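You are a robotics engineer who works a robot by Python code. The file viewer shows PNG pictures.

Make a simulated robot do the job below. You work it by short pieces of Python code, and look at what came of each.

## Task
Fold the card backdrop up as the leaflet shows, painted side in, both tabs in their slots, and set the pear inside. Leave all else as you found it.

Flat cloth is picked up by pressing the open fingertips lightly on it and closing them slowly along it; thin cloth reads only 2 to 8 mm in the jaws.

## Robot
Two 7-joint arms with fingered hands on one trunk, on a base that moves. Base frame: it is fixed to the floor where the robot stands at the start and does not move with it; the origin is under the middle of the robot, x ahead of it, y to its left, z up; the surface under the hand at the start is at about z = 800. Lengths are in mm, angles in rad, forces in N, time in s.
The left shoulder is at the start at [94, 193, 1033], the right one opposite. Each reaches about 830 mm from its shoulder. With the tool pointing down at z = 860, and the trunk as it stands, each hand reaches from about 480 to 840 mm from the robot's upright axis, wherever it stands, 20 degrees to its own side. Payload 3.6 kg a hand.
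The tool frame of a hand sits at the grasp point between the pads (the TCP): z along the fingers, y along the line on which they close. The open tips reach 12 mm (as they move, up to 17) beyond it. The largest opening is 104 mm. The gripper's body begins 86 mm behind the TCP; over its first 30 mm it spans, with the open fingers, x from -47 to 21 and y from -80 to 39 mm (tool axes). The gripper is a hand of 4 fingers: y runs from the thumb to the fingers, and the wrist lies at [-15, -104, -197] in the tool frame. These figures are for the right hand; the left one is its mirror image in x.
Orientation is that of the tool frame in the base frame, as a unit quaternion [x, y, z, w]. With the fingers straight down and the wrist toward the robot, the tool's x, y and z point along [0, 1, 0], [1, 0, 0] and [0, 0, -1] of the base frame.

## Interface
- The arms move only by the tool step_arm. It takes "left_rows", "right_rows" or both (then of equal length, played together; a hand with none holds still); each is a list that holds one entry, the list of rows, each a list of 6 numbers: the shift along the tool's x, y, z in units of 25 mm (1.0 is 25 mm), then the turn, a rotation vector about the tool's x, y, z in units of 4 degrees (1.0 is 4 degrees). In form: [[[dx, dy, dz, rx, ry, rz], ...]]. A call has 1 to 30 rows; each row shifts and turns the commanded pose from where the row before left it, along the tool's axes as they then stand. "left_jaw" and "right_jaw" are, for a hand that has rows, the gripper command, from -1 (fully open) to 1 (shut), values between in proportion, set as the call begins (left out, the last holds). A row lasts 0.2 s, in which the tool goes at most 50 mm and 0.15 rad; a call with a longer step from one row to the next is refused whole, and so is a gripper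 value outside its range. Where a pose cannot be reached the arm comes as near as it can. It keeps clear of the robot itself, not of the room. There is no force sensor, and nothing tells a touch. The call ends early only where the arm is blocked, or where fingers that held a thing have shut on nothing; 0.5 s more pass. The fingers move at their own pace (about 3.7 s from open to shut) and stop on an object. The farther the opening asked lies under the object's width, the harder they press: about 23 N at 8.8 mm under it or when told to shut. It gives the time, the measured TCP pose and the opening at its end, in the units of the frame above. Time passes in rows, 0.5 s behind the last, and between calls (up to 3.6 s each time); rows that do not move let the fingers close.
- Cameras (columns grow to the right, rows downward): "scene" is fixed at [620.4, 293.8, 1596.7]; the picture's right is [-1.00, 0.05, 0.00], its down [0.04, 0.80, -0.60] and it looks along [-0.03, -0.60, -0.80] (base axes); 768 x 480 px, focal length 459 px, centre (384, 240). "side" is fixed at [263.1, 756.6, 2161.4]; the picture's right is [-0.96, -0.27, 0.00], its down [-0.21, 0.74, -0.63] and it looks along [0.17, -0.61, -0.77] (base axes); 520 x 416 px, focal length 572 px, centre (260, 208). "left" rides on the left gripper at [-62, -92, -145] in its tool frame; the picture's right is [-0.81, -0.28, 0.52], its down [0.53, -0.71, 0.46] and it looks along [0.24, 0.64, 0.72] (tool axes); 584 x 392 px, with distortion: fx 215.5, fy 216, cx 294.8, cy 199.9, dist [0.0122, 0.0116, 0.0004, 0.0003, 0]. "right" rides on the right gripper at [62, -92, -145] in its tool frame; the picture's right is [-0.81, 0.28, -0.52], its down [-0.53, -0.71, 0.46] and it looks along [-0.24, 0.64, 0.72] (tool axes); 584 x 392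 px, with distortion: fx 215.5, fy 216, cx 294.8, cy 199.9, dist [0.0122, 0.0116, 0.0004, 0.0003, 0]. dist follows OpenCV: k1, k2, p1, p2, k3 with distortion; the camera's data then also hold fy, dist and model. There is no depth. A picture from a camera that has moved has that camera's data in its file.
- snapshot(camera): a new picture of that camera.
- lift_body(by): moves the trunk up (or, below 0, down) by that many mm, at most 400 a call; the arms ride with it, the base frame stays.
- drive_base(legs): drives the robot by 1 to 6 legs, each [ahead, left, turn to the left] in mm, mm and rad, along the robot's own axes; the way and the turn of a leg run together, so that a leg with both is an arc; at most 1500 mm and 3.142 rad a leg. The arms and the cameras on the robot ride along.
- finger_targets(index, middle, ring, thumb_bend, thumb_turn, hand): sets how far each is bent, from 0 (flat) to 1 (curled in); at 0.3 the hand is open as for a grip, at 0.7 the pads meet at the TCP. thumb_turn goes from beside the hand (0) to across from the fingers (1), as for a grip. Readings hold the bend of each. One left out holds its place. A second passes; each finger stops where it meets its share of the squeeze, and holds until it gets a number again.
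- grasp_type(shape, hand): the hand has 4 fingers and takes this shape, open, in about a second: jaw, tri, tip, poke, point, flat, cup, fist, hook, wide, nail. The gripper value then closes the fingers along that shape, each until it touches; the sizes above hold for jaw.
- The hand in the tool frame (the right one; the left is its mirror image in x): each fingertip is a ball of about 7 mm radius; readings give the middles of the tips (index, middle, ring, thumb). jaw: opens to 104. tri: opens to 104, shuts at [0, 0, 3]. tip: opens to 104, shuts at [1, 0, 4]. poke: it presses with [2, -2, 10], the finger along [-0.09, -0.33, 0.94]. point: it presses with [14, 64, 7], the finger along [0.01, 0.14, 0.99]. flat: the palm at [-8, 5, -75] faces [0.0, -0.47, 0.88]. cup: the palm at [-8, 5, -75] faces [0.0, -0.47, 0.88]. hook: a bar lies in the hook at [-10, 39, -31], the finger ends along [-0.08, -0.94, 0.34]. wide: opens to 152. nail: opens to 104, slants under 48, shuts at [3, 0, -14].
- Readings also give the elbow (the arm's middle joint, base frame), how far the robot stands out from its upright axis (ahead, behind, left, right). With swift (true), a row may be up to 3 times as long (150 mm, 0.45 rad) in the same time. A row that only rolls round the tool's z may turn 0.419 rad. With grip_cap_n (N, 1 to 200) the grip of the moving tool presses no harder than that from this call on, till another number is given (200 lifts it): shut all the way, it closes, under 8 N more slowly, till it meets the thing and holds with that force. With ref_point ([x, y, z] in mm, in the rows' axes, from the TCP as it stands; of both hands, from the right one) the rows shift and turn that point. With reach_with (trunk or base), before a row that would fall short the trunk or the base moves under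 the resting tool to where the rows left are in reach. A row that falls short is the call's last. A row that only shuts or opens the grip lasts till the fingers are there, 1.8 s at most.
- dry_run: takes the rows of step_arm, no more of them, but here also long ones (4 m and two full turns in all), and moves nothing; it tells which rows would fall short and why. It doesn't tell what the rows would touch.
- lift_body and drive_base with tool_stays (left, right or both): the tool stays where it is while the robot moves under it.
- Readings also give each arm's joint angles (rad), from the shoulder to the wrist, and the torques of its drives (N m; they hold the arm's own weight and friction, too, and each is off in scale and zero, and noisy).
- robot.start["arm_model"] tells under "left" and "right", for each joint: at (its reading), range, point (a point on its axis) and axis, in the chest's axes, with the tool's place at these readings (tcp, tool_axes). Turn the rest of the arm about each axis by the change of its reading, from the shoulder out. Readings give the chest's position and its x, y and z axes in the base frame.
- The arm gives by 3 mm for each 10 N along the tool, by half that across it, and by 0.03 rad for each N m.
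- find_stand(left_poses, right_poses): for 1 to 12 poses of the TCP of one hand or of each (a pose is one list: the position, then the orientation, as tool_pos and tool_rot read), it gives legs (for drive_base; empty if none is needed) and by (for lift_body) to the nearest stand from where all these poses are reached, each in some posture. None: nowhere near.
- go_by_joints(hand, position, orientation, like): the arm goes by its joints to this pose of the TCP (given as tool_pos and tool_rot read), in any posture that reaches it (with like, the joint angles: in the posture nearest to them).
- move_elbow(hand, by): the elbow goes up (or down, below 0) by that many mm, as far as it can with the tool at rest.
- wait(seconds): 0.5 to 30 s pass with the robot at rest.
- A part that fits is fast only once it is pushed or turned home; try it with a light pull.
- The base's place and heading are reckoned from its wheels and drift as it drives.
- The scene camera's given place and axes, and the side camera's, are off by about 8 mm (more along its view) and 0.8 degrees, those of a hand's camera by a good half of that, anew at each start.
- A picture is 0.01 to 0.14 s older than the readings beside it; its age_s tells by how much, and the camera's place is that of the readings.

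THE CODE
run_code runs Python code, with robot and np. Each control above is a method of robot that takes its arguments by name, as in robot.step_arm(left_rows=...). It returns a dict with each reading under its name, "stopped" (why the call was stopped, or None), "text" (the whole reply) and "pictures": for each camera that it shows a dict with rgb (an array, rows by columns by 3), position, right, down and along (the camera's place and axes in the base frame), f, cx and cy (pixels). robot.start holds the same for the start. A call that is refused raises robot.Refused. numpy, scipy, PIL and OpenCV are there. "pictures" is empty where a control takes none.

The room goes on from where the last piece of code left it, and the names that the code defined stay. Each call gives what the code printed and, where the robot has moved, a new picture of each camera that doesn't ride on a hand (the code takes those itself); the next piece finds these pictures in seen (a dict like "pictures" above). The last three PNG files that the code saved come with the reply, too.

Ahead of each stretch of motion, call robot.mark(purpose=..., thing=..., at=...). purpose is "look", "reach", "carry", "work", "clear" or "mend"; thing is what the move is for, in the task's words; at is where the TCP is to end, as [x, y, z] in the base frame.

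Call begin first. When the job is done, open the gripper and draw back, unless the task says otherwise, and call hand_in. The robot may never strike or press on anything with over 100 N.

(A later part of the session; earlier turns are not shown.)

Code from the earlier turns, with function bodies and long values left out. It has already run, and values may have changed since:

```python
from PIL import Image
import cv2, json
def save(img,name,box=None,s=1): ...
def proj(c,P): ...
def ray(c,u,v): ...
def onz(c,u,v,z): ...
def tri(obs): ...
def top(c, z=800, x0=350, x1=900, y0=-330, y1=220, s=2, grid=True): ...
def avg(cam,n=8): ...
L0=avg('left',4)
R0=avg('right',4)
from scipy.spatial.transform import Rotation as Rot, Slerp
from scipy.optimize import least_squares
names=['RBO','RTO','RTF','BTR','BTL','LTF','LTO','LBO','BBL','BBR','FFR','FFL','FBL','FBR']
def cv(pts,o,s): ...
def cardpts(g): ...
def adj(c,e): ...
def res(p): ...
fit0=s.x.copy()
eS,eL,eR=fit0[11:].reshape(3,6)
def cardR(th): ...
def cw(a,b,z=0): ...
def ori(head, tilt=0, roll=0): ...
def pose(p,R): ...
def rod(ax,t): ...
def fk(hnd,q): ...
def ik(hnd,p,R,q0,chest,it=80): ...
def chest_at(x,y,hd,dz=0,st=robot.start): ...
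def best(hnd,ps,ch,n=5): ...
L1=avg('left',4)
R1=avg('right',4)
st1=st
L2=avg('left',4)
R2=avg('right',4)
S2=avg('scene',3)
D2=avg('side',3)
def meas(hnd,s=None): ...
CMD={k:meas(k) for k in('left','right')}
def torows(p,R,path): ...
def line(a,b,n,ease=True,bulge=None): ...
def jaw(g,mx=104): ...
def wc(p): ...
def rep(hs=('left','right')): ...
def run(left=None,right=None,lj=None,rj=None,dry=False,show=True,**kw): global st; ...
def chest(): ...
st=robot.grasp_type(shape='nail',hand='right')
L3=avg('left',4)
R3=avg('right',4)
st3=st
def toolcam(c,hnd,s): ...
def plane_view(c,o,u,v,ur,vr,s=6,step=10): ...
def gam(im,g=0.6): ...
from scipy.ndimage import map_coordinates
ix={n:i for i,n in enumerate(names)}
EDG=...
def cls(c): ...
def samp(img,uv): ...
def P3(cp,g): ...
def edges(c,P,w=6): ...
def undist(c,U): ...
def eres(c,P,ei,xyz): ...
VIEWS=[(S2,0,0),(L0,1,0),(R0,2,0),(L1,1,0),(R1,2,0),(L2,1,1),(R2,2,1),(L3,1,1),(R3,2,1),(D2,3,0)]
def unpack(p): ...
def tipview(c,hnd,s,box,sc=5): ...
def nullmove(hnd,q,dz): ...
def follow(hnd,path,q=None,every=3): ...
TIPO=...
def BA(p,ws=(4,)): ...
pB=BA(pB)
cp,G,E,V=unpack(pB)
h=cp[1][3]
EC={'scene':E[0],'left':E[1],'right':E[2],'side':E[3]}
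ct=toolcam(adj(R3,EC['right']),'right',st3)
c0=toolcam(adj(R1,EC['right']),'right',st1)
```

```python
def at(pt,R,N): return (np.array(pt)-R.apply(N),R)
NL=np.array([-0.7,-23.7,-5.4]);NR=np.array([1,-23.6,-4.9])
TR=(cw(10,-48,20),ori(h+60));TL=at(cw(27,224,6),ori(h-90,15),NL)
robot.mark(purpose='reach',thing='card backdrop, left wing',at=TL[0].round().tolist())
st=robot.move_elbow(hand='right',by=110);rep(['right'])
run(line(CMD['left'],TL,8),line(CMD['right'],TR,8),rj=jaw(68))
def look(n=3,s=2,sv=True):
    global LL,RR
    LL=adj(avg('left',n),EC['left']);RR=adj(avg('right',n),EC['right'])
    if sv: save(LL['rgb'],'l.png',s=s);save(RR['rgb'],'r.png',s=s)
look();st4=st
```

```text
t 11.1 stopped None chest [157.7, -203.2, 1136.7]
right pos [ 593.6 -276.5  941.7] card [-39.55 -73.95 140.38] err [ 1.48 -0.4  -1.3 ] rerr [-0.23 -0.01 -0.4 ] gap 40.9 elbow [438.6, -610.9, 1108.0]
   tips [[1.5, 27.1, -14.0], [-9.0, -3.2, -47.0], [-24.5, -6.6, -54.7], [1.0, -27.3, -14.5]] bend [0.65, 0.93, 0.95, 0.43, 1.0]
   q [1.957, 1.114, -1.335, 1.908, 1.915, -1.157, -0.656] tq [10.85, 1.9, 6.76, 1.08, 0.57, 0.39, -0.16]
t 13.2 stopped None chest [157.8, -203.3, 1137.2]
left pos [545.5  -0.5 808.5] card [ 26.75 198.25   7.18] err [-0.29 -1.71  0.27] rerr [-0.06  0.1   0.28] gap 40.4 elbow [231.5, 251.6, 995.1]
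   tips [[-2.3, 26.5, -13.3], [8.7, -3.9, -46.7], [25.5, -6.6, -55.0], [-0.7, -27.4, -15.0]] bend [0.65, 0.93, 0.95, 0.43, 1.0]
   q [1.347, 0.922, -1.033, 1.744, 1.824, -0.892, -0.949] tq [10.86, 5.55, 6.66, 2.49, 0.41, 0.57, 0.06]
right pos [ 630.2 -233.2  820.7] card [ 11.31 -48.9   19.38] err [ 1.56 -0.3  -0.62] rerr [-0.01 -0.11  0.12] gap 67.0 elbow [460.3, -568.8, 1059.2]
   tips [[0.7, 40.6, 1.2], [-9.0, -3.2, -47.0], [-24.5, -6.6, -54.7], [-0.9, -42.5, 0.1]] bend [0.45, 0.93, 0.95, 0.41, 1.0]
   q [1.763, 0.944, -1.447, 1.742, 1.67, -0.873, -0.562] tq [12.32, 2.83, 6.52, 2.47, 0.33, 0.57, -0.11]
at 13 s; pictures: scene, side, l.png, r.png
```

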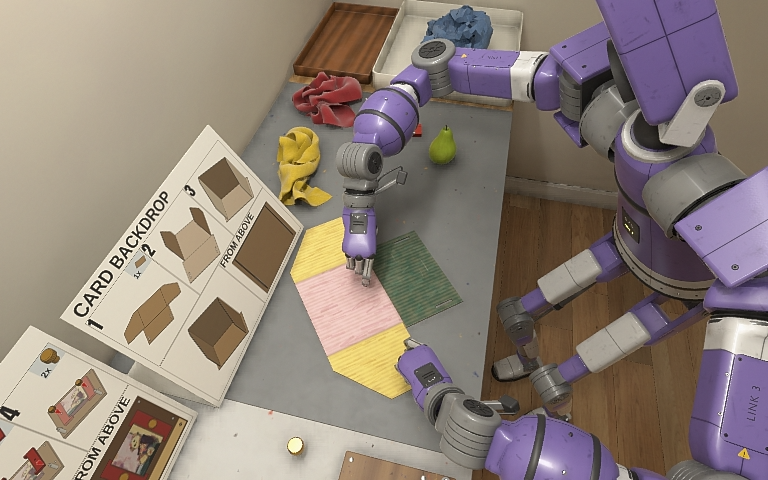

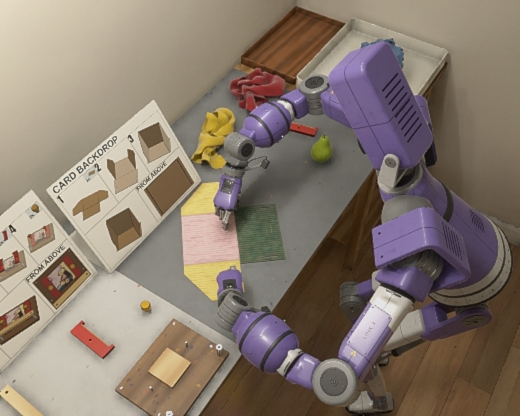

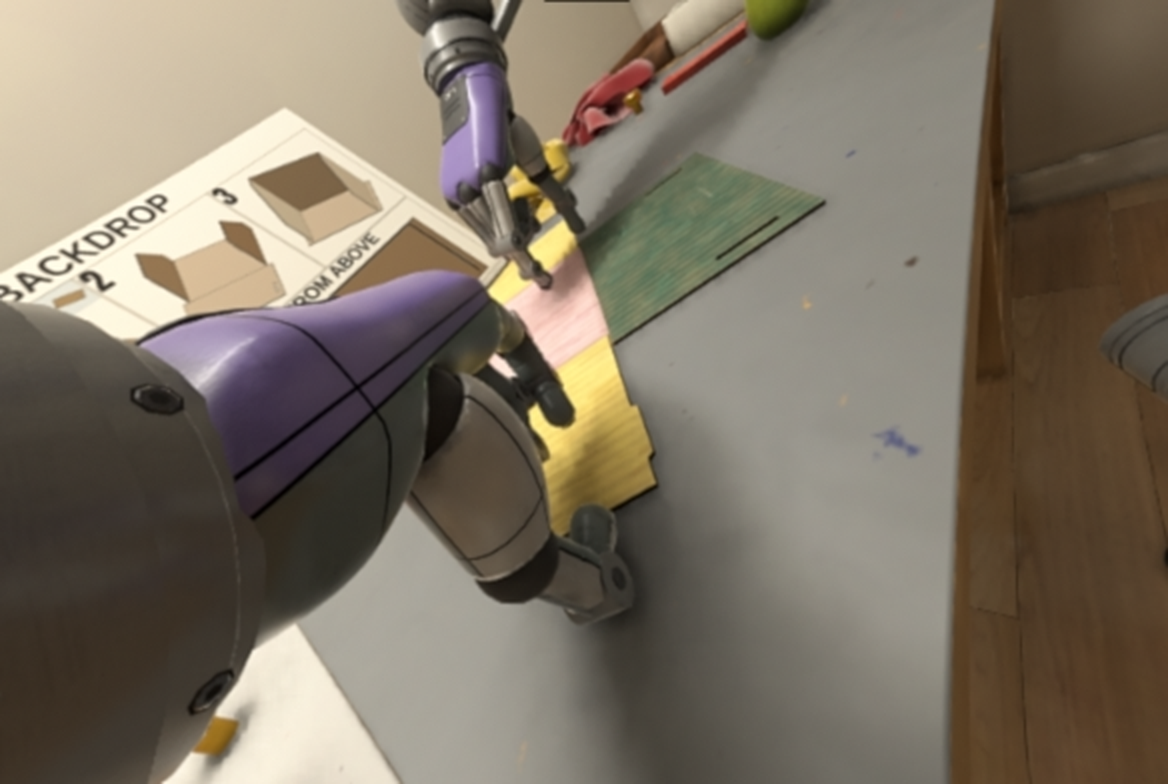

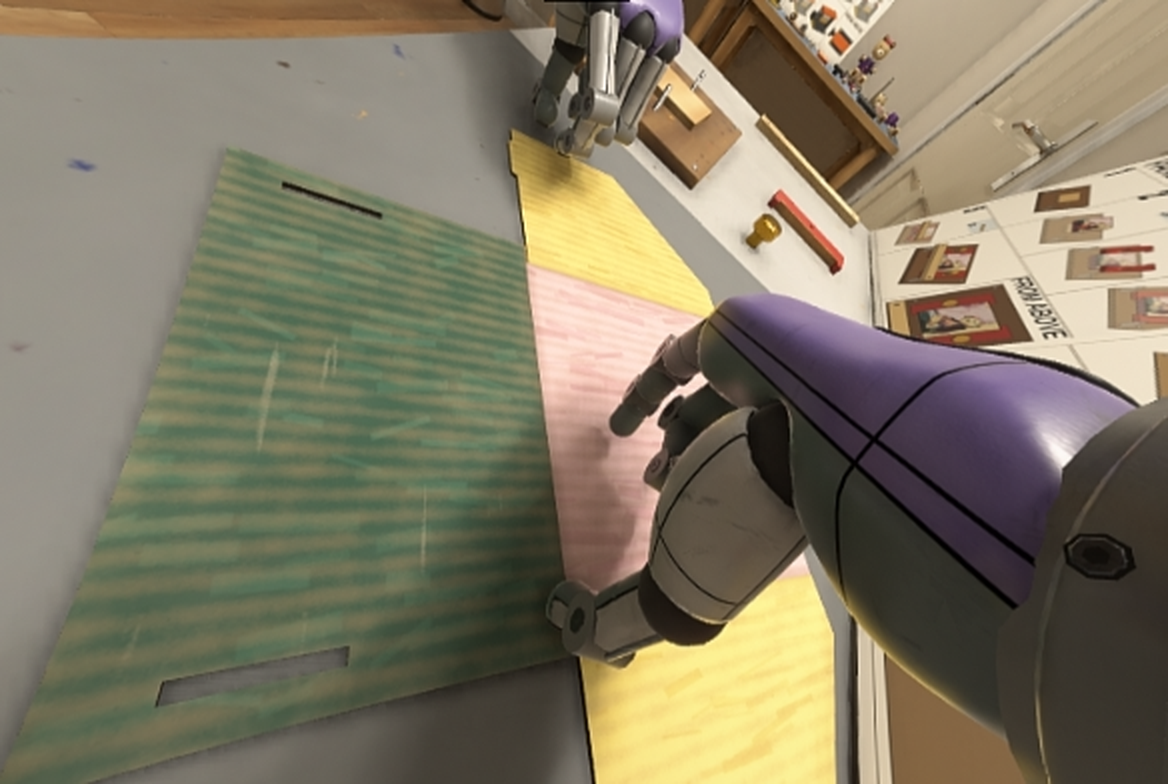

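```python
L4=avg('left',4);R4=avg('right',4)
VIEWS+=[(L4,1,1),(R4,2,1)]
pB=BA(np.r_[pB,np.zeros(12)],(6,4))
cp,G,E,V=unpack(pB);C0=cp[1][:3].copy();TH=np.radians(cp[1][3]);h=cp[1][3]
EC={'scene':E[0],'left':E[1],'right':E[2],'side':E[3]};print(V[-2:])
A_=cardR(TH)[:,0];B_=cardR(TH)[:,1];Z_=np.array([0,0,1.])
cr=adj(adj(R4,E[2]),V[-1]);cl=adj(adj(L4,E[1]),V[-2])
save(gam(plane_view(cr,C0,A_,B_,(-140,20),(-125,-65),8)),'a.png')
save(gam(plane_view(cl,C0,B_,A_,(70,250),(-20,60),8)),'b.png')
```

```text
[99, 82, 53, 84, 58, 64, 50, 46, 42, 71, 18, 33] 63.49950728062265
[107, 86, 60, 86, 59, 73, 55, 48, 50, 74, 21, 37] 76.01585028584464
[array([ 598.43, -192.8 ,  801.04,   23.37]), array([ 600.39, -192.82,  801.05,   23.58])]
[ 88.34 160.98 126.15  89.01  31.84 103.32 130.99]
[[  0.18  -3.57 -26.68   0.2    0.1    0.4 ]
 [ -0.36   1.23   0.12  -0.36  -0.16  -0.24]
 [ -3.57  -5.77   4.83  -0.04  -0.16  -0.12]
 [  1.65  -0.44  -3.39  -0.18   0.14  -0.25]]
[0.84 0.75 0.99 0.15 0.64 0.56 0.92 0.16 0.18 0.47 0.27 0.61 0.72 0.19 0.29]
[[-0.16 -0.42 -0.47  0.09 -0.   -0.08]
 [-0.02  0.37  0.06 -0.07  0.01  0.01]]
at 13 s; pictures: a.png, b.png
```

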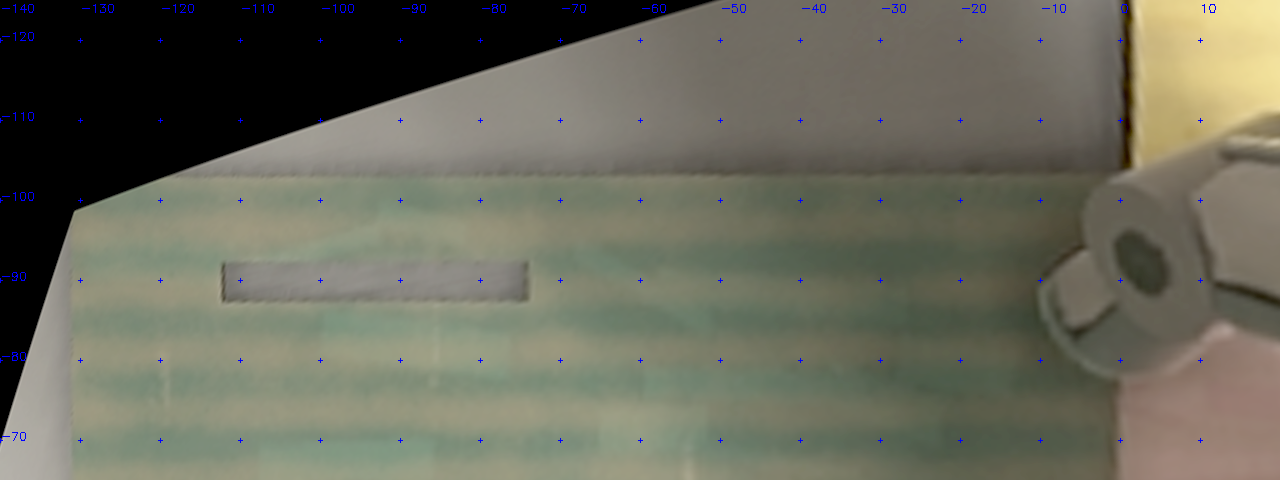

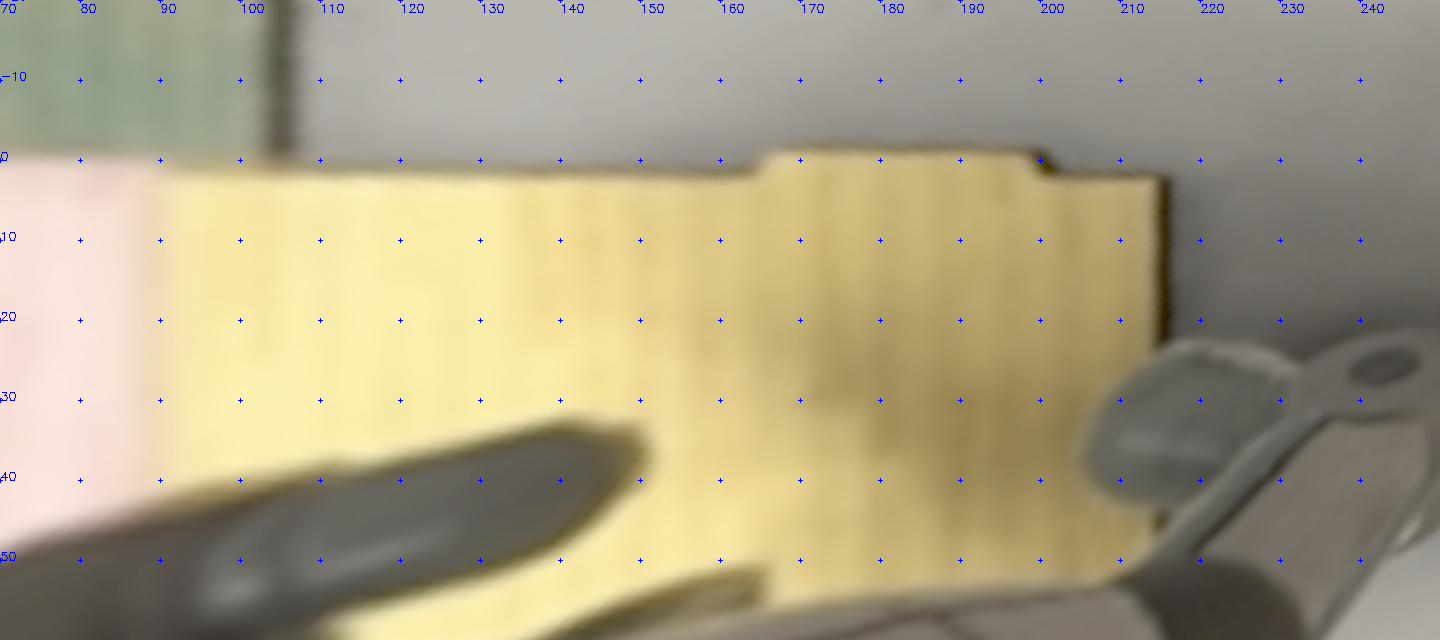

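```python
def pt(hnd,N): p,R=meas(hnd);return wc(p+R.apply(N))
def tips(hnd): return np.array([pt(hnd,t) for t in st[hnd+'_fingertips']])
TR=(cw(9,-46,5.5),ori(h+60));TL=at(cw(27,223,-3.8),ori(h-90,15),NL)
robot.mark(purpose='reach',thing='card backdrop, left wing',at=TL[0].round().tolist())
run(line(CMD['left'],TL,5),line(CMD['right'],TR,5))
print(pt('left',NL),tips('left')[[0,3]],tips('right')[[0,3]])
look(sv=False)
save(gam(LL['rgb']),'l.png',(230,170,370,330),6);save(gam(RR['rgb']),'r.png',(220,0,360,120),7)
```

```text
t 14.6 stopped None chest [156.9, -204.4, 1136.6]
left pos [544.8   0.  801.1] card [ 26.18 198.95   0.05] err [-1.49 -0.38  2.93] rerr [0.04 0.22 0.15] gap 40.3 elbow [235.3, 251.6, 995.2]
   tips [[-2.3, 26.5, -13.3], [8.7, -3.9, -46.7], [25.5, -6.6, -55.0], [-0.7, -27.4, -15.0]] bend [0.65, 0.93, 0.95, 0.43, 1.0]
   q [1.36, 0.92, -1.068, 1.731, 1.831, -0.871, -0.965] tq [9.95, 5.29, 5.08, 1.19, 0.15, 0.19, 0.11]
right pos [ 628.9 -231.7  811.4] card [ 10.57 -47.04  10.35] err [ 1.86 -0.33  4.85] rerr [-0.03 -0.46 -0.  ] gap 67.2 elbow [464.5, -568.8, 1058.1]
   tips [[-1.2, 40.2, 0.4], [-9.0, -3.2, -47.0], [-24.5, -6.6, -54.7], [-1.3, -43.4, 0.8]] bend [0.45, 0.93, 0.95, 0.4, 1.0]
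   q [1.772, 0.937, -1.485, 1.738, 1.667, -0.836, -0.562] tq [8.47, 1.94, 3.67, 1.87, 0.0, 0.03, -0.27]
[ 25.42 223.24  -0.81] [[ 24.01 176.75  19.72]
 [ 25.43 229.29   7.51]] [[ 31.71 -12.83   9.98]
 [-10.   -85.28   9.54]]
at 15 s; pictures: scene, side, l.png, r.png
```

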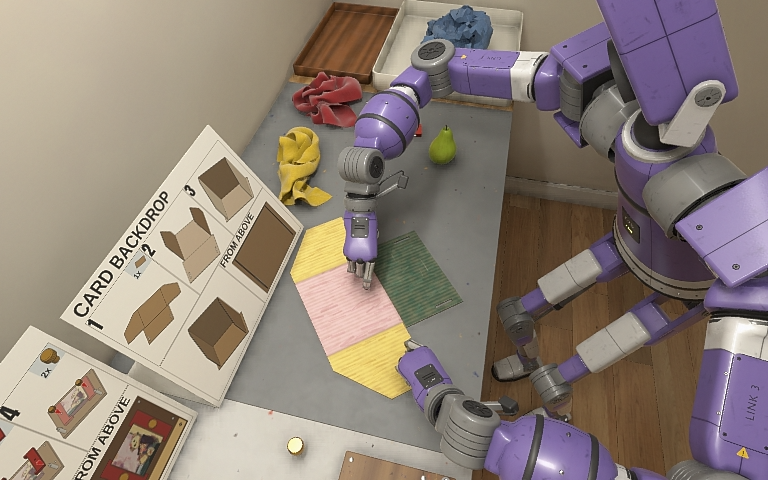

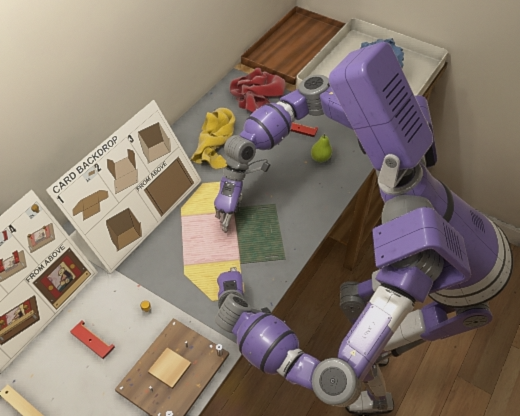

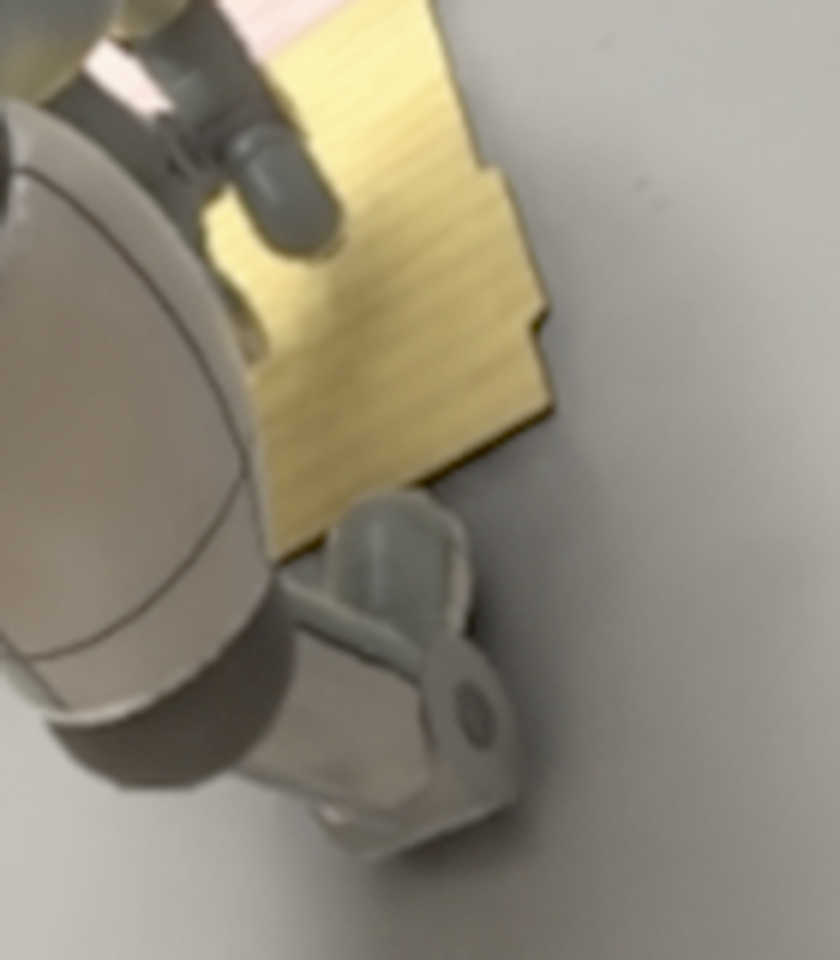

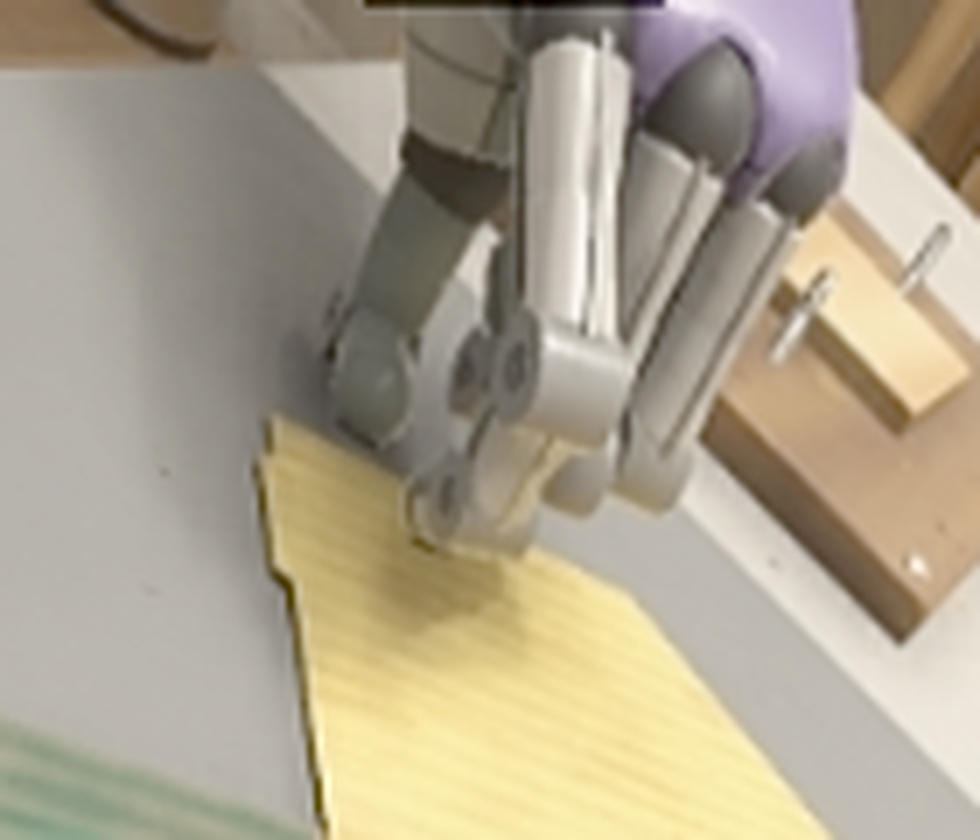

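```python
TL=at(cw(27,210.5,-3.0),ori(h-90,15),NL)
robot.mark(purpose='work',thing='card backdrop, left wing',at=TL[0].round().tolist())
run(line(CMD['left'],TL,6))
print(pt('left',NL),tips('left')[[0,3]],tips('right')[[0,3]])
look(sv=False)
save(gam(LL['rgb']),'l.png',(230,170,370,330),6);save(gam(RR['rgb']),'r.png',(220,0,360,120),7)
save(gam(plane_view(LL,C0,B_,A_,(70,250),(-20,60),8)),'b.png')
```

```text
t 16.3 stopped None chest [155.0, -201.7, 1136.4]
left pos [549.9  -9.4 801. ] card [ 27.1  188.3   -0.05] err [-1.39  1.67  2.03] rerr [0.28 0.17 0.28] gap 40.6 elbow [240.0, 249.5, 990.2]
   tips [[-2.3, 26.5, -13.3], [8.7, -3.9, -46.7], [25.5, -6.6, -55.0], [-2.1, -28.6, -15.5]] bend [0.65, 0.93, 0.95, 0.42, 1.0]
   q [1.372, 0.894, -1.077, 1.728, 1.803, -0.869, -0.932] tq [10.07, 2.42, 5.74, 2.93, 0.63, 0.81, 0.12]
[ 26.28 212.59  -0.83] [[ 24.92 166.02  19.53]
 [ 24.85 219.88   7.7 ]] [[ 32.6   -9.7   10.15]
 [ -5.59 -85.23  10.58]]
at 16 s; pictures: scene, side, l.png, r.png, b.png
```

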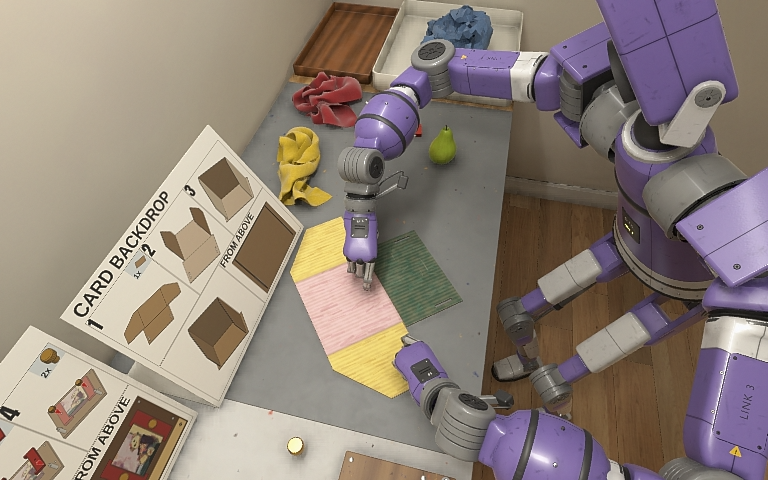

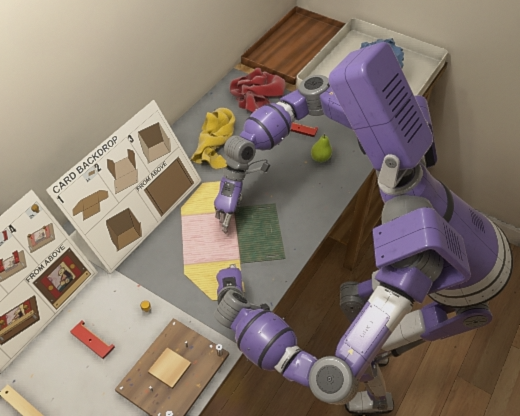

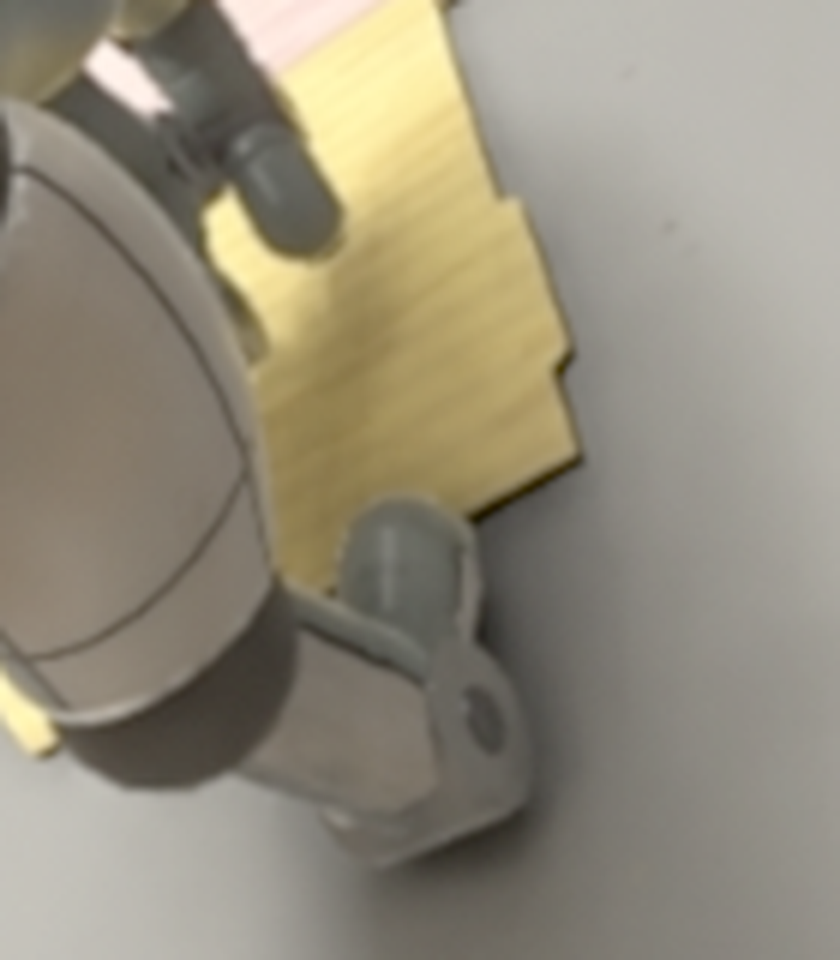

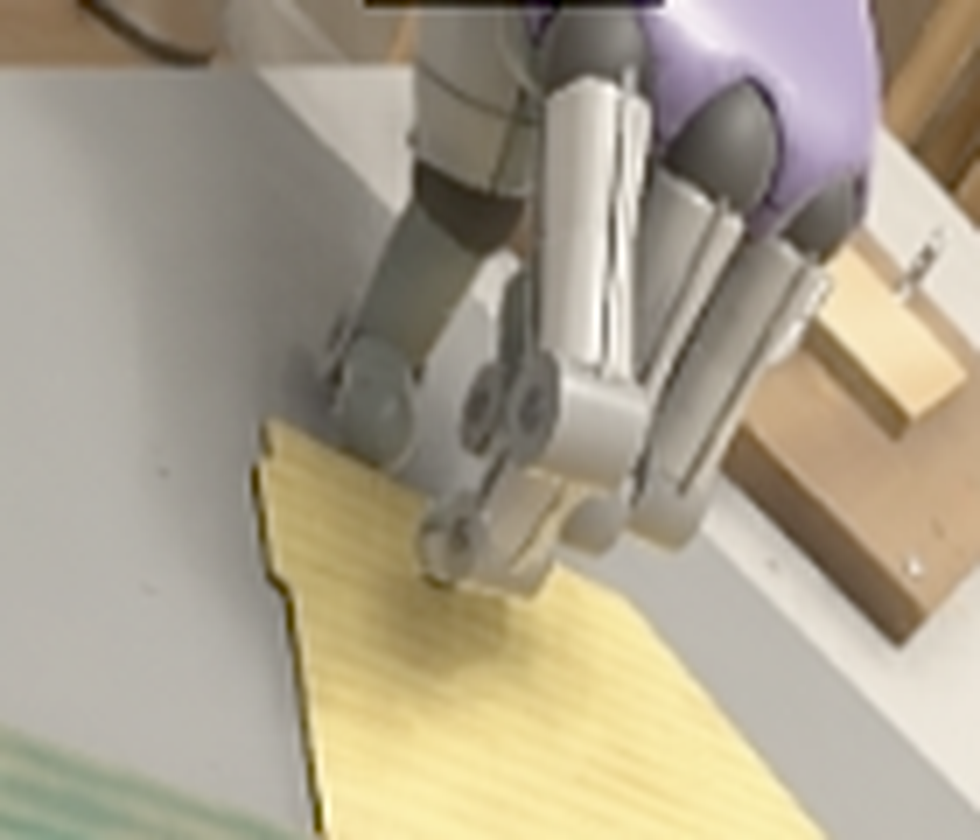

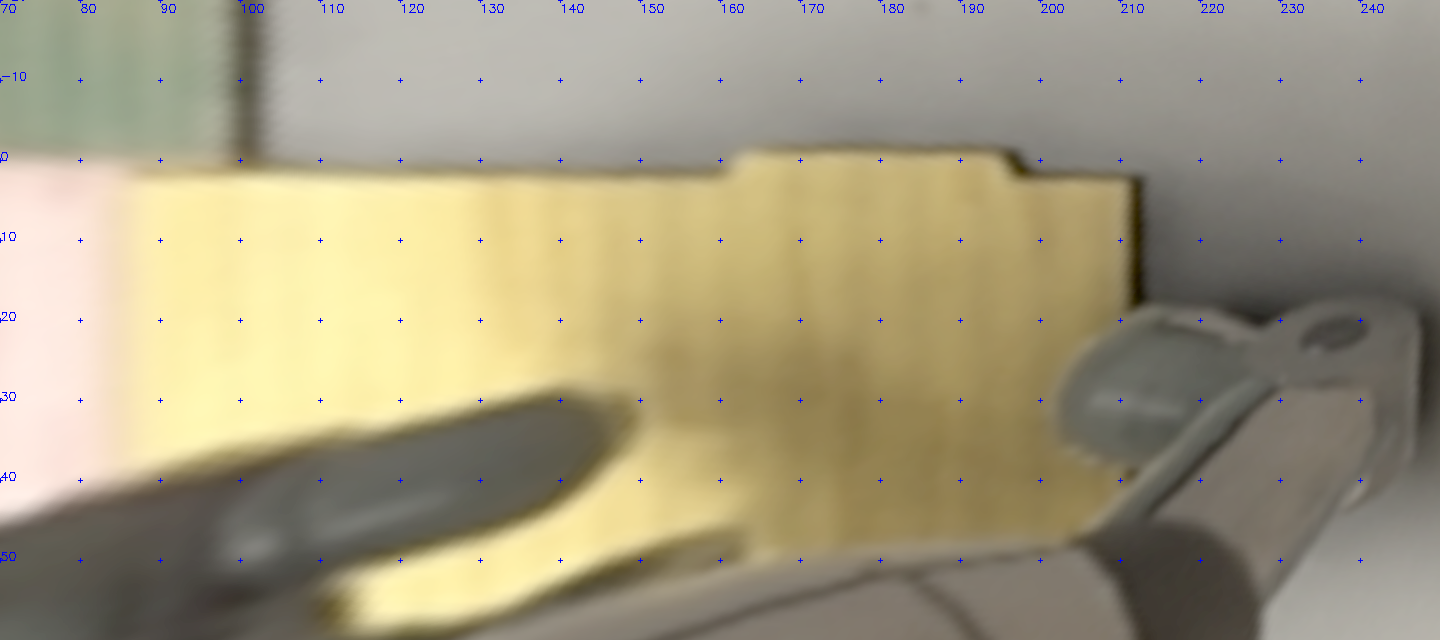

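```python
rep()
Sn=avg('scene',4)
a=gam(plane_view(cl,C0-[0,0,2.5],B_,A_,(60,260),(-130,60),4));b=gam(plane_view(LL,C0-[0,0,2.5],B_,A_,(60,260),(-130,60),4))
save(np.hstack([a,b]),'a.png')
a=plane_view(adj(S2,EC['scene']),C0,B_,A_,(-230,230),(-140,170),3,step=0);b=plane_view(adj(Sn,EC['scene']),C0,B_,A_,(-230,230),(-140,170),3,step=0)
save(np.clip(128+(b.astype(int)-a)*1.0,0,255).astype(np.uint8),'b.png')
def fitflat(cs,p0=None,ws=(6,4)):
    p=np.r_[C0[:2],h] if p0 is None else p0
    for w in ws:
        OB=[]
        for c in cs:
            o=edges(c,P3([p[0],p[1],C0[2],p[2]],G),w);OB.append((np.array([e for e,u in o],int),undist(c,[u for e,u in o])))
        s=least_squares(lambda p:np.concatenate([eres(c,P3([p[0],p[1],C0[2],p[2]],G),*o) for c,o in zip(cs,OB)]),p,loss='cauchy',f_scale=.5);p=s.x
    print(p,wc([p[0],p[1],C0[2]]),p[2]-h,[len(o[0]) for o in OB],round(s.cost,2));return p
fitflat([adj(S2,EC['scene'])]);fitflat([adj(Sn,EC['scene'])]);fitflat([LL]);fitflat([RR])
R5=avg('right',10);save(gam(R5['rgb']),'r.png',(250,40,300,90),18)
```

```text
t 16.3 stopped None chest [155.0, -201.7, 1136.4]
left pos [549.9  -9.4 801. ] card [ 27.1  188.3   -0.05] err [-1.39  1.67  2.03] rerr [0.28 0.17 0.28] gap 40.6 elbow [240.0, 249.5, 990.2]
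   tips [[-2.3, 26.5, -13.3], [8.7, -3.9, -46.7], [25.5, -6.6, -55.0], [-2.1, -28.6, -15.5]] bend [0.65, 0.93, 0.95, 0.42, 1.0]
   q [1.372, 0.894, -1.077, 1.728, 1.803, -0.869, -0.932] tq [10.07, 2.42, 5.74, 2.93, 0.63, 0.81, 0.12]
right pos [ 630.3 -230.9  811.3] card [ 12.17 -46.87  10.25] err [3.26 0.47 4.75] rerr [ 0.09 -0.46 -0.  ] gap 65.8 elbow [464.5, -568.8, 1058.1]
   tips [[0.9, 42.4, 0.2], [-9.0, -3.2, -47.0], [-24.5, -6.6, -54.7], [-3.8, -42.1, -0.4]] bend [0.45, 0.93, 0.95, 0.38, 1.0]
   q [1.768, 0.937, -1.485, 1.737, 1.667, -0.834, -0.567] tq [9.19, 1.63, 4.07, 1.83, 0.35, -0.07, -0.19]
[ 598.49 -192.56   23.42] [-1.64  1.    0.  ] -0.16365939711599964 [107] 1.66
[ 598.78 -193.97   23.47] [-1.94 -0.41  0.  ] -0.11531120825521057 [86] 1.7
[ 601.11 -195.63   23.19] [-0.47 -2.86  0.  ] -0.39511334487365346 [23] 1.01
[ 601.33 -193.02   23.41] [ 0.78 -0.57  0.  ] -0.17383642271297717 [33] 1.79
at 16 s; pictures: a.png, b.png, r.png
```

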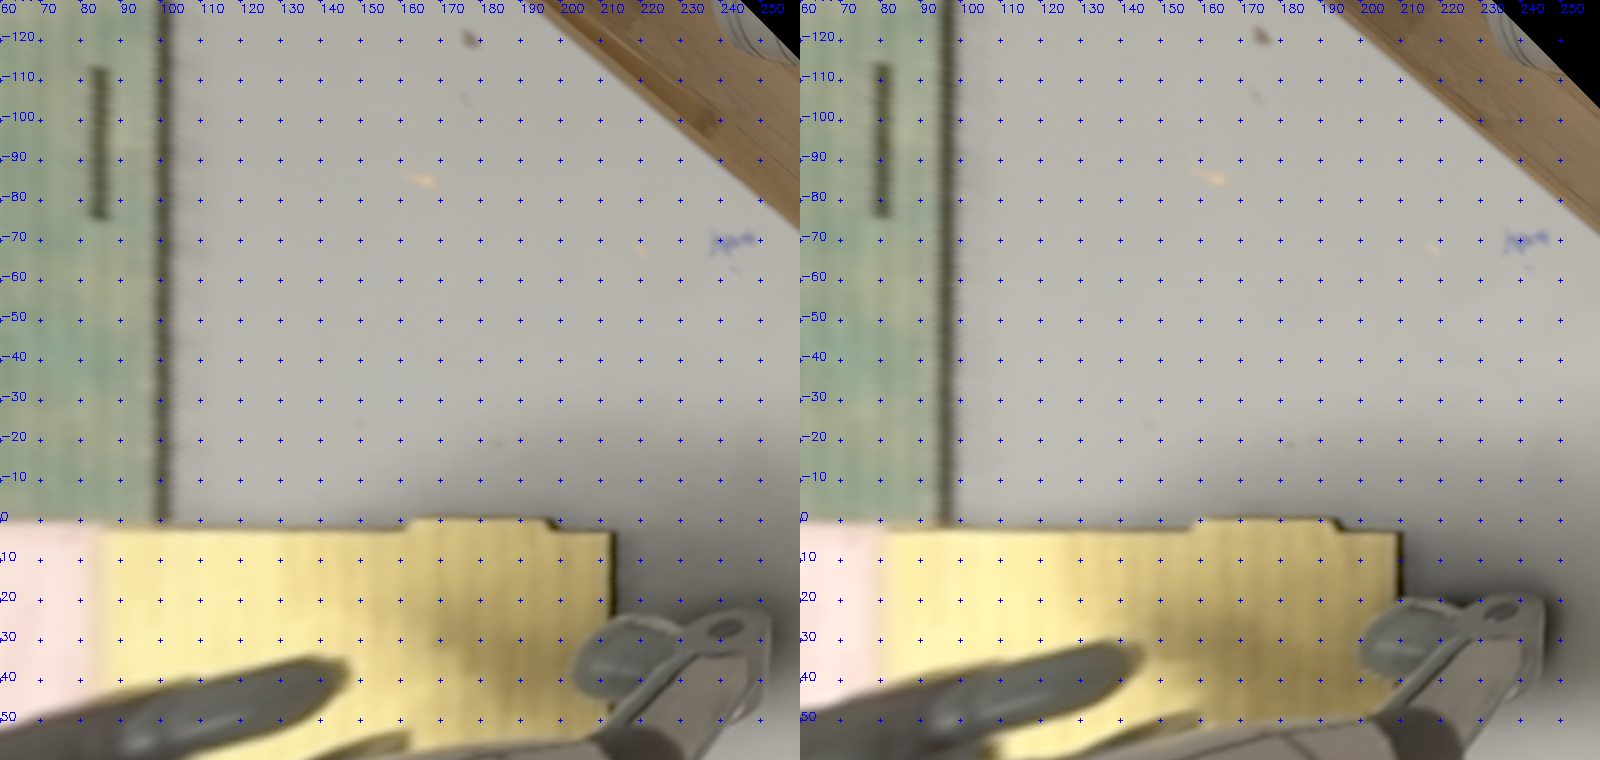

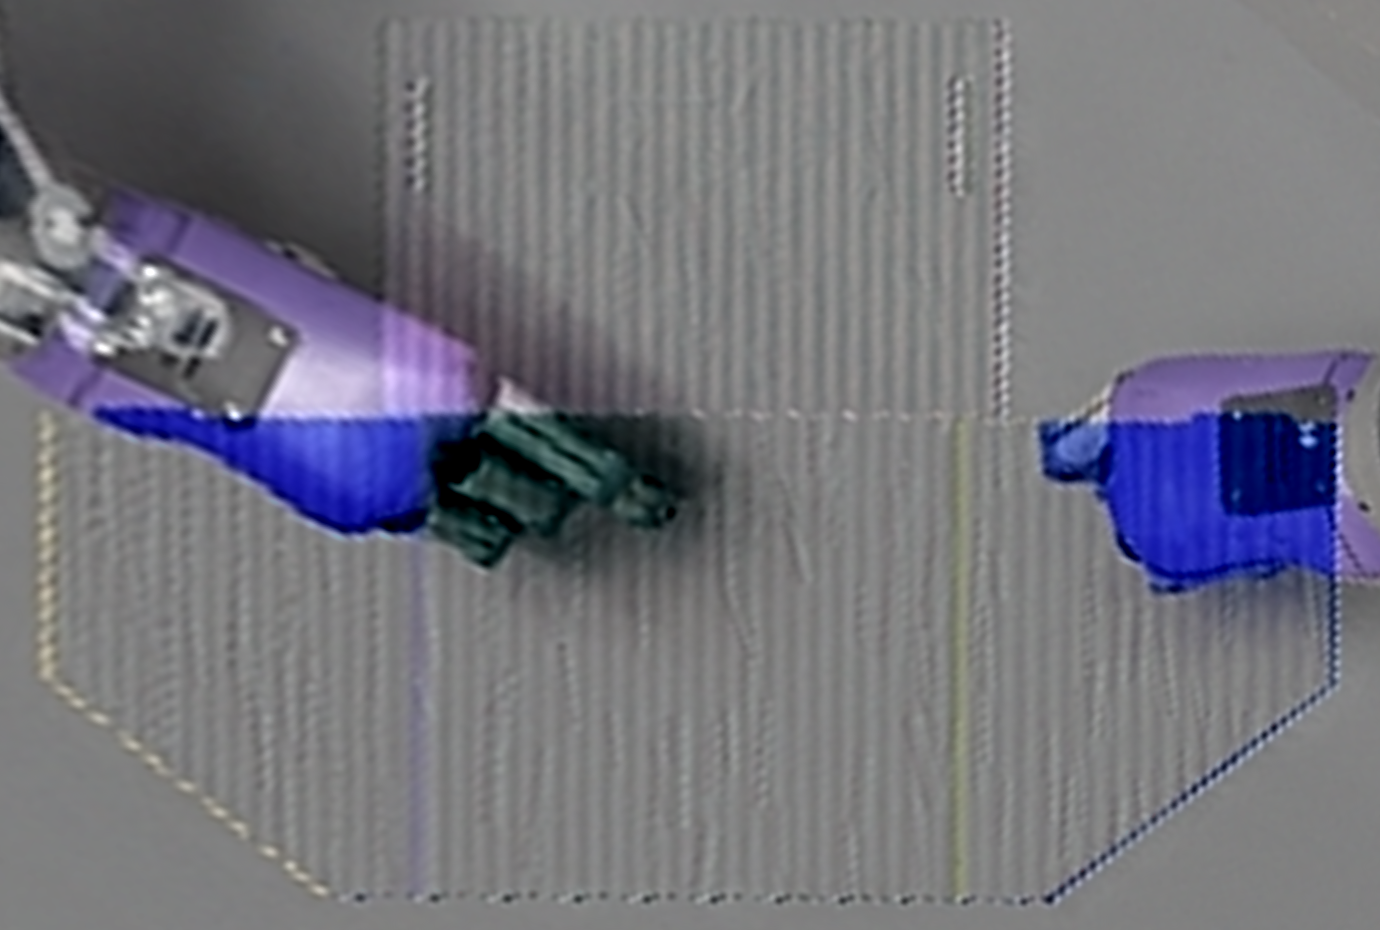

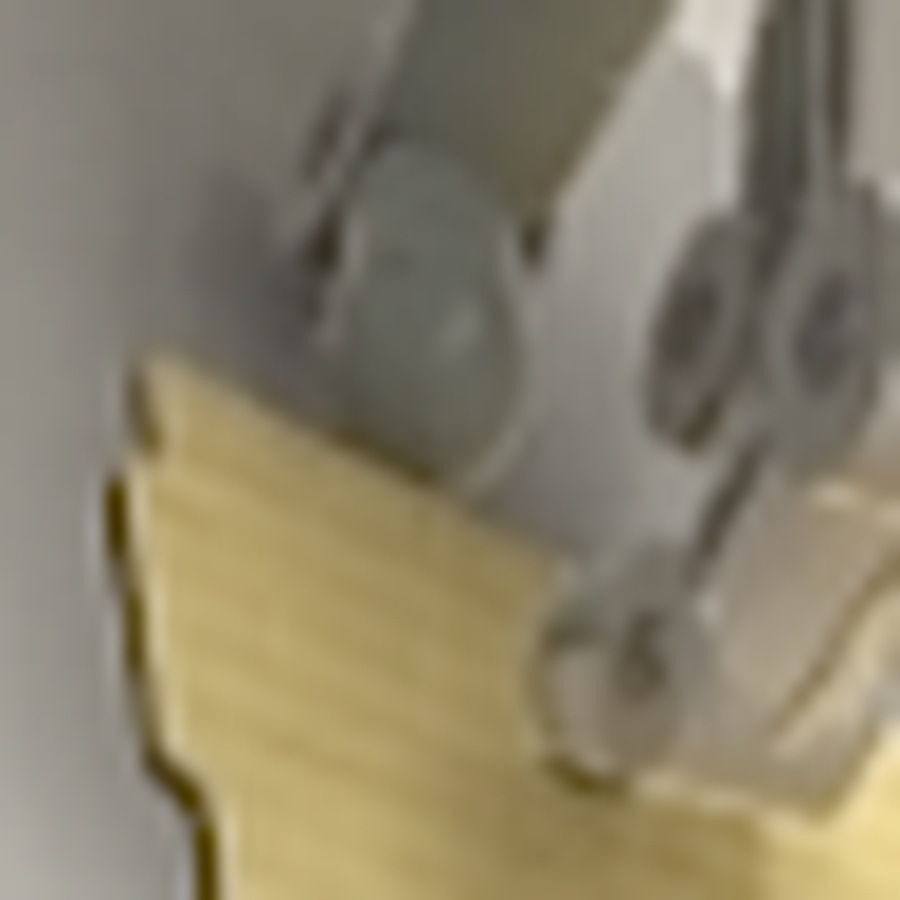

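```python
def arcpose(side,th,r,tilt,a=27,b0=87,z0=-1,N=None):
    s=1 if side=='left' else -1;t=np.radians(th);N=(NL if s>0 else NR) if N is None else N
    return at(cw(a,s*(b0+r*np.cos(t)),z0+r*np.sin(t)),ori(h-90*s,tilt),N)
ths=[0,1.5,3.5,6,9,12.5,16,20,24,27,30]
pa=[arcpose('left',t,122.7-t/30,15-t/2) for t in ths]
robot.mark(purpose='work',thing='card backdrop, left wing',at=pa[-1][0].round().tolist())
run(pa)
print(pt('left',NL),tips('left')[[0,3]])
look()
```

```text
t 19.1 stopped None chest [155.1, -201.8, 1136.4]
left pos [557.6 -27.5 856.4] card [ 26.91 168.63  55.35] err [-0.7  -0.37  0.9 ] rerr [ 0.    0.   -0.04] gap 40.4 elbow [293.7, 236.9, 1026.4]
   tips [[-2.3, 26.5, -13.3], [8.7, -3.9, -46.7], [25.5, -6.6, -55.0], [-2.0, -27.3, -15.2]] bend [0.65, 0.93, 0.95, 0.43, 1.0]
   q [1.634, 0.789, -1.164, 1.806, 1.566, -1.124, -0.518] tq [12.12, 2.82, 6.85, 0.47, 0.25, 0.52, 0.17]
[ 26.23 192.33  60.75] [[ 24.59 142.13  68.65]
 [ 24.93 195.93  70.55]]
at 19 s; pictures: scene, side, l.png, r.png
```

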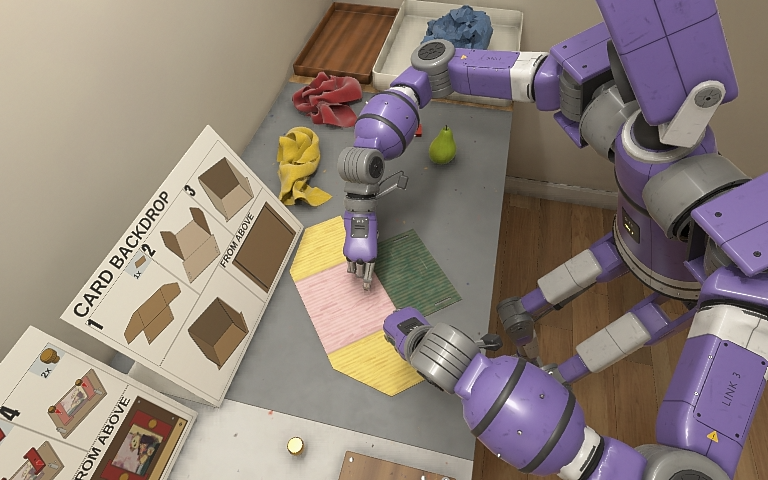

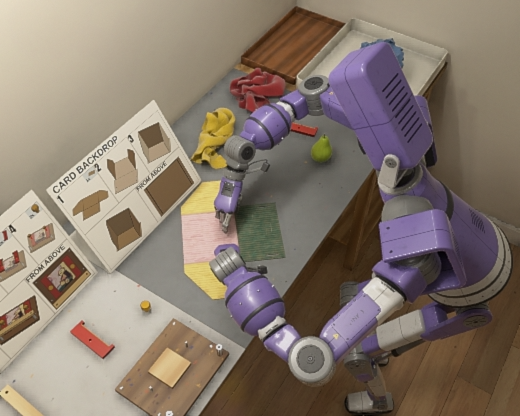

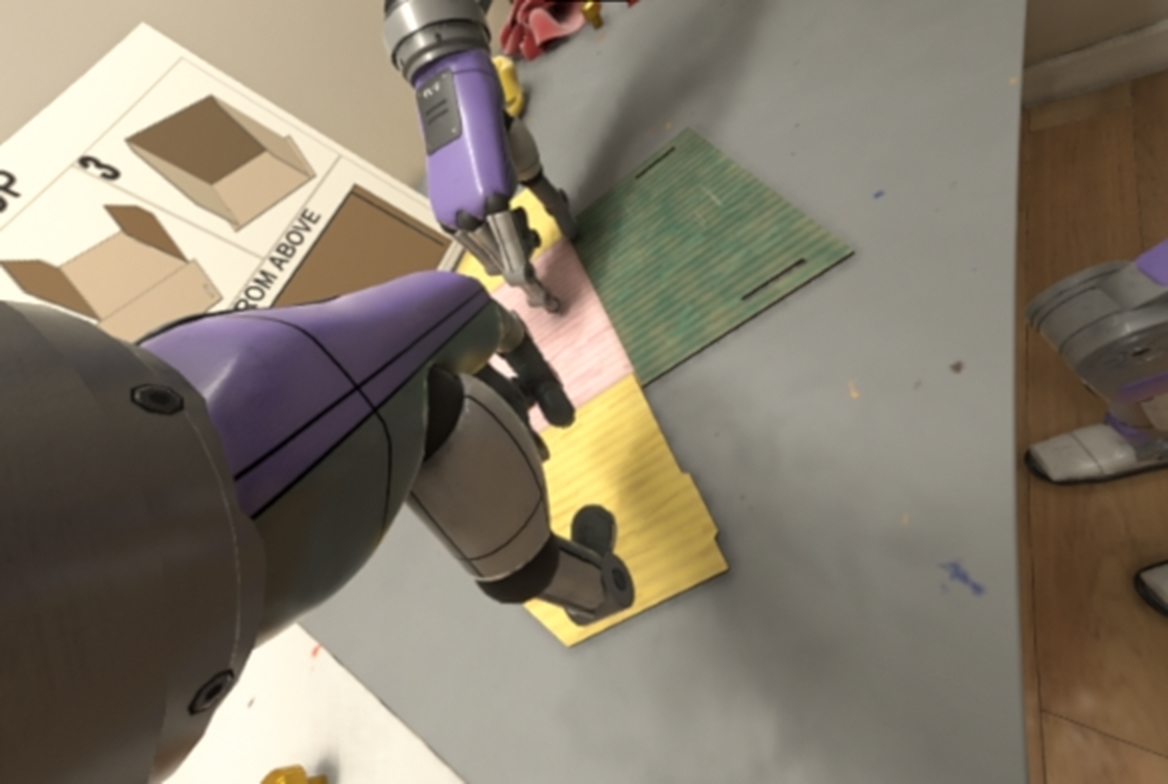

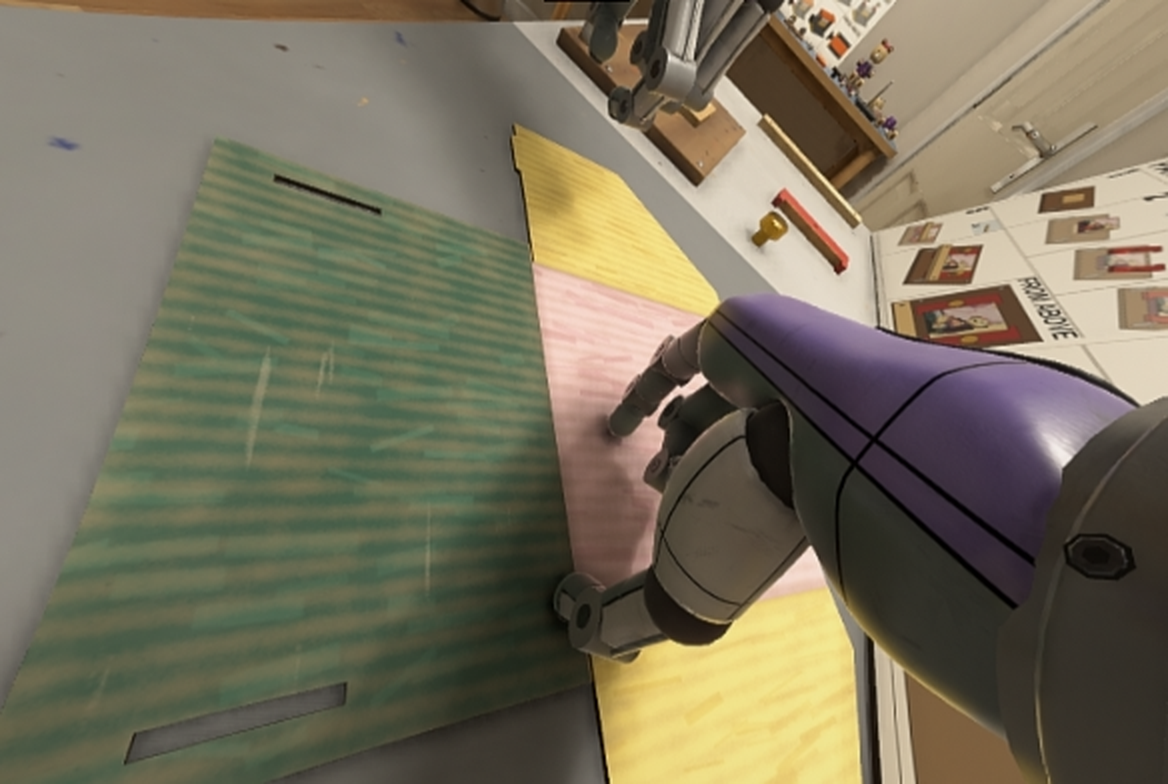

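```python
Sn=avg('scene',4);fitflat([adj(Sn,EC['scene'])]);fitflat([LL]);fitflat([RR]);rep()
save(gam(plane_view(LL,C0,B_,A_,(70,250),(-30,110),6)),'a.png')
save(gam(plane_view(RR,C0,B_,A_,(70,250),(-30,110),6)),'b.png')
R5=avg('right',10);L5=avg('left',10)
a=np.array(Image.fromarray(gam(R5['rgb'])).crop((280,0,350,75)).resize((840,900),Image.LANCZOS));b=np.array(Image.fromarray(gam(L5['rgb'])).crop((240,90,310,165)).resize((840,900),Image.LANCZOS))
save(np.hstack([a,b]),'c.png')
```

```text
[ 599.81 -197.08   23.77] [-2.24 -3.68  0.  ] 0.18780863817770665 [82] 1.69
[ 603.43 -197.85   23.79] [ 0.77 -5.83  0.  ] 0.21045633657723073 [33] 0.57
[ 600.56 -194.18   23.99] [-0.39 -1.32  0.  ] 0.41173647207835273 [37] 1.91
t 19.1 stopped None chest [155.1, -201.8, 1136.4]
left pos [557.6 -27.5 856.4] card [ 26.91 168.63  55.35] err [-0.7  -0.37  0.9 ] rerr [ 0.    0.   -0.04] gap 40.4 elbow [293.7, 236.9, 1026.4]
   tips [[-2.3, 26.5, -13.3], [8.7, -3.9, -46.7], [25.5, -6.6, -55.0], [-2.0, -27.3, -15.2]] bend [0.65, 0.93, 0.95, 0.43, 1.0]
   q [1.634, 0.789, -1.164, 1.806, 1.566, -1.124, -0.518] tq [12.12, 2.82, 6.85, 0.47, 0.25, 0.52, 0.17]
right pos [ 629.4 -230.7  810.3] card [ 11.43 -46.32   9.25] err [2.36 0.67 3.75] rerr [ 0.21 -0.36  0.23] gap 67.1 elbow [464.5, -568.8, 1058.1]
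   tips [[0.0, 41.0, 0.9], [-9.0, -3.2, -47.0], [-24.5, -6.6, -54.7], [-3.1, -39.3, 0.1]] bend [0.45, 0.93, 0.95, 0.42, 1.0]
   q [1.77, 0.937, -1.484, 1.737, 1.669, -0.834, -0.567] tq [9.3, 2.33, 3.05, 1.42, -0.17, -0.49, -0.14]
at 19 s; pictures: a.png, b.png, c.png
```

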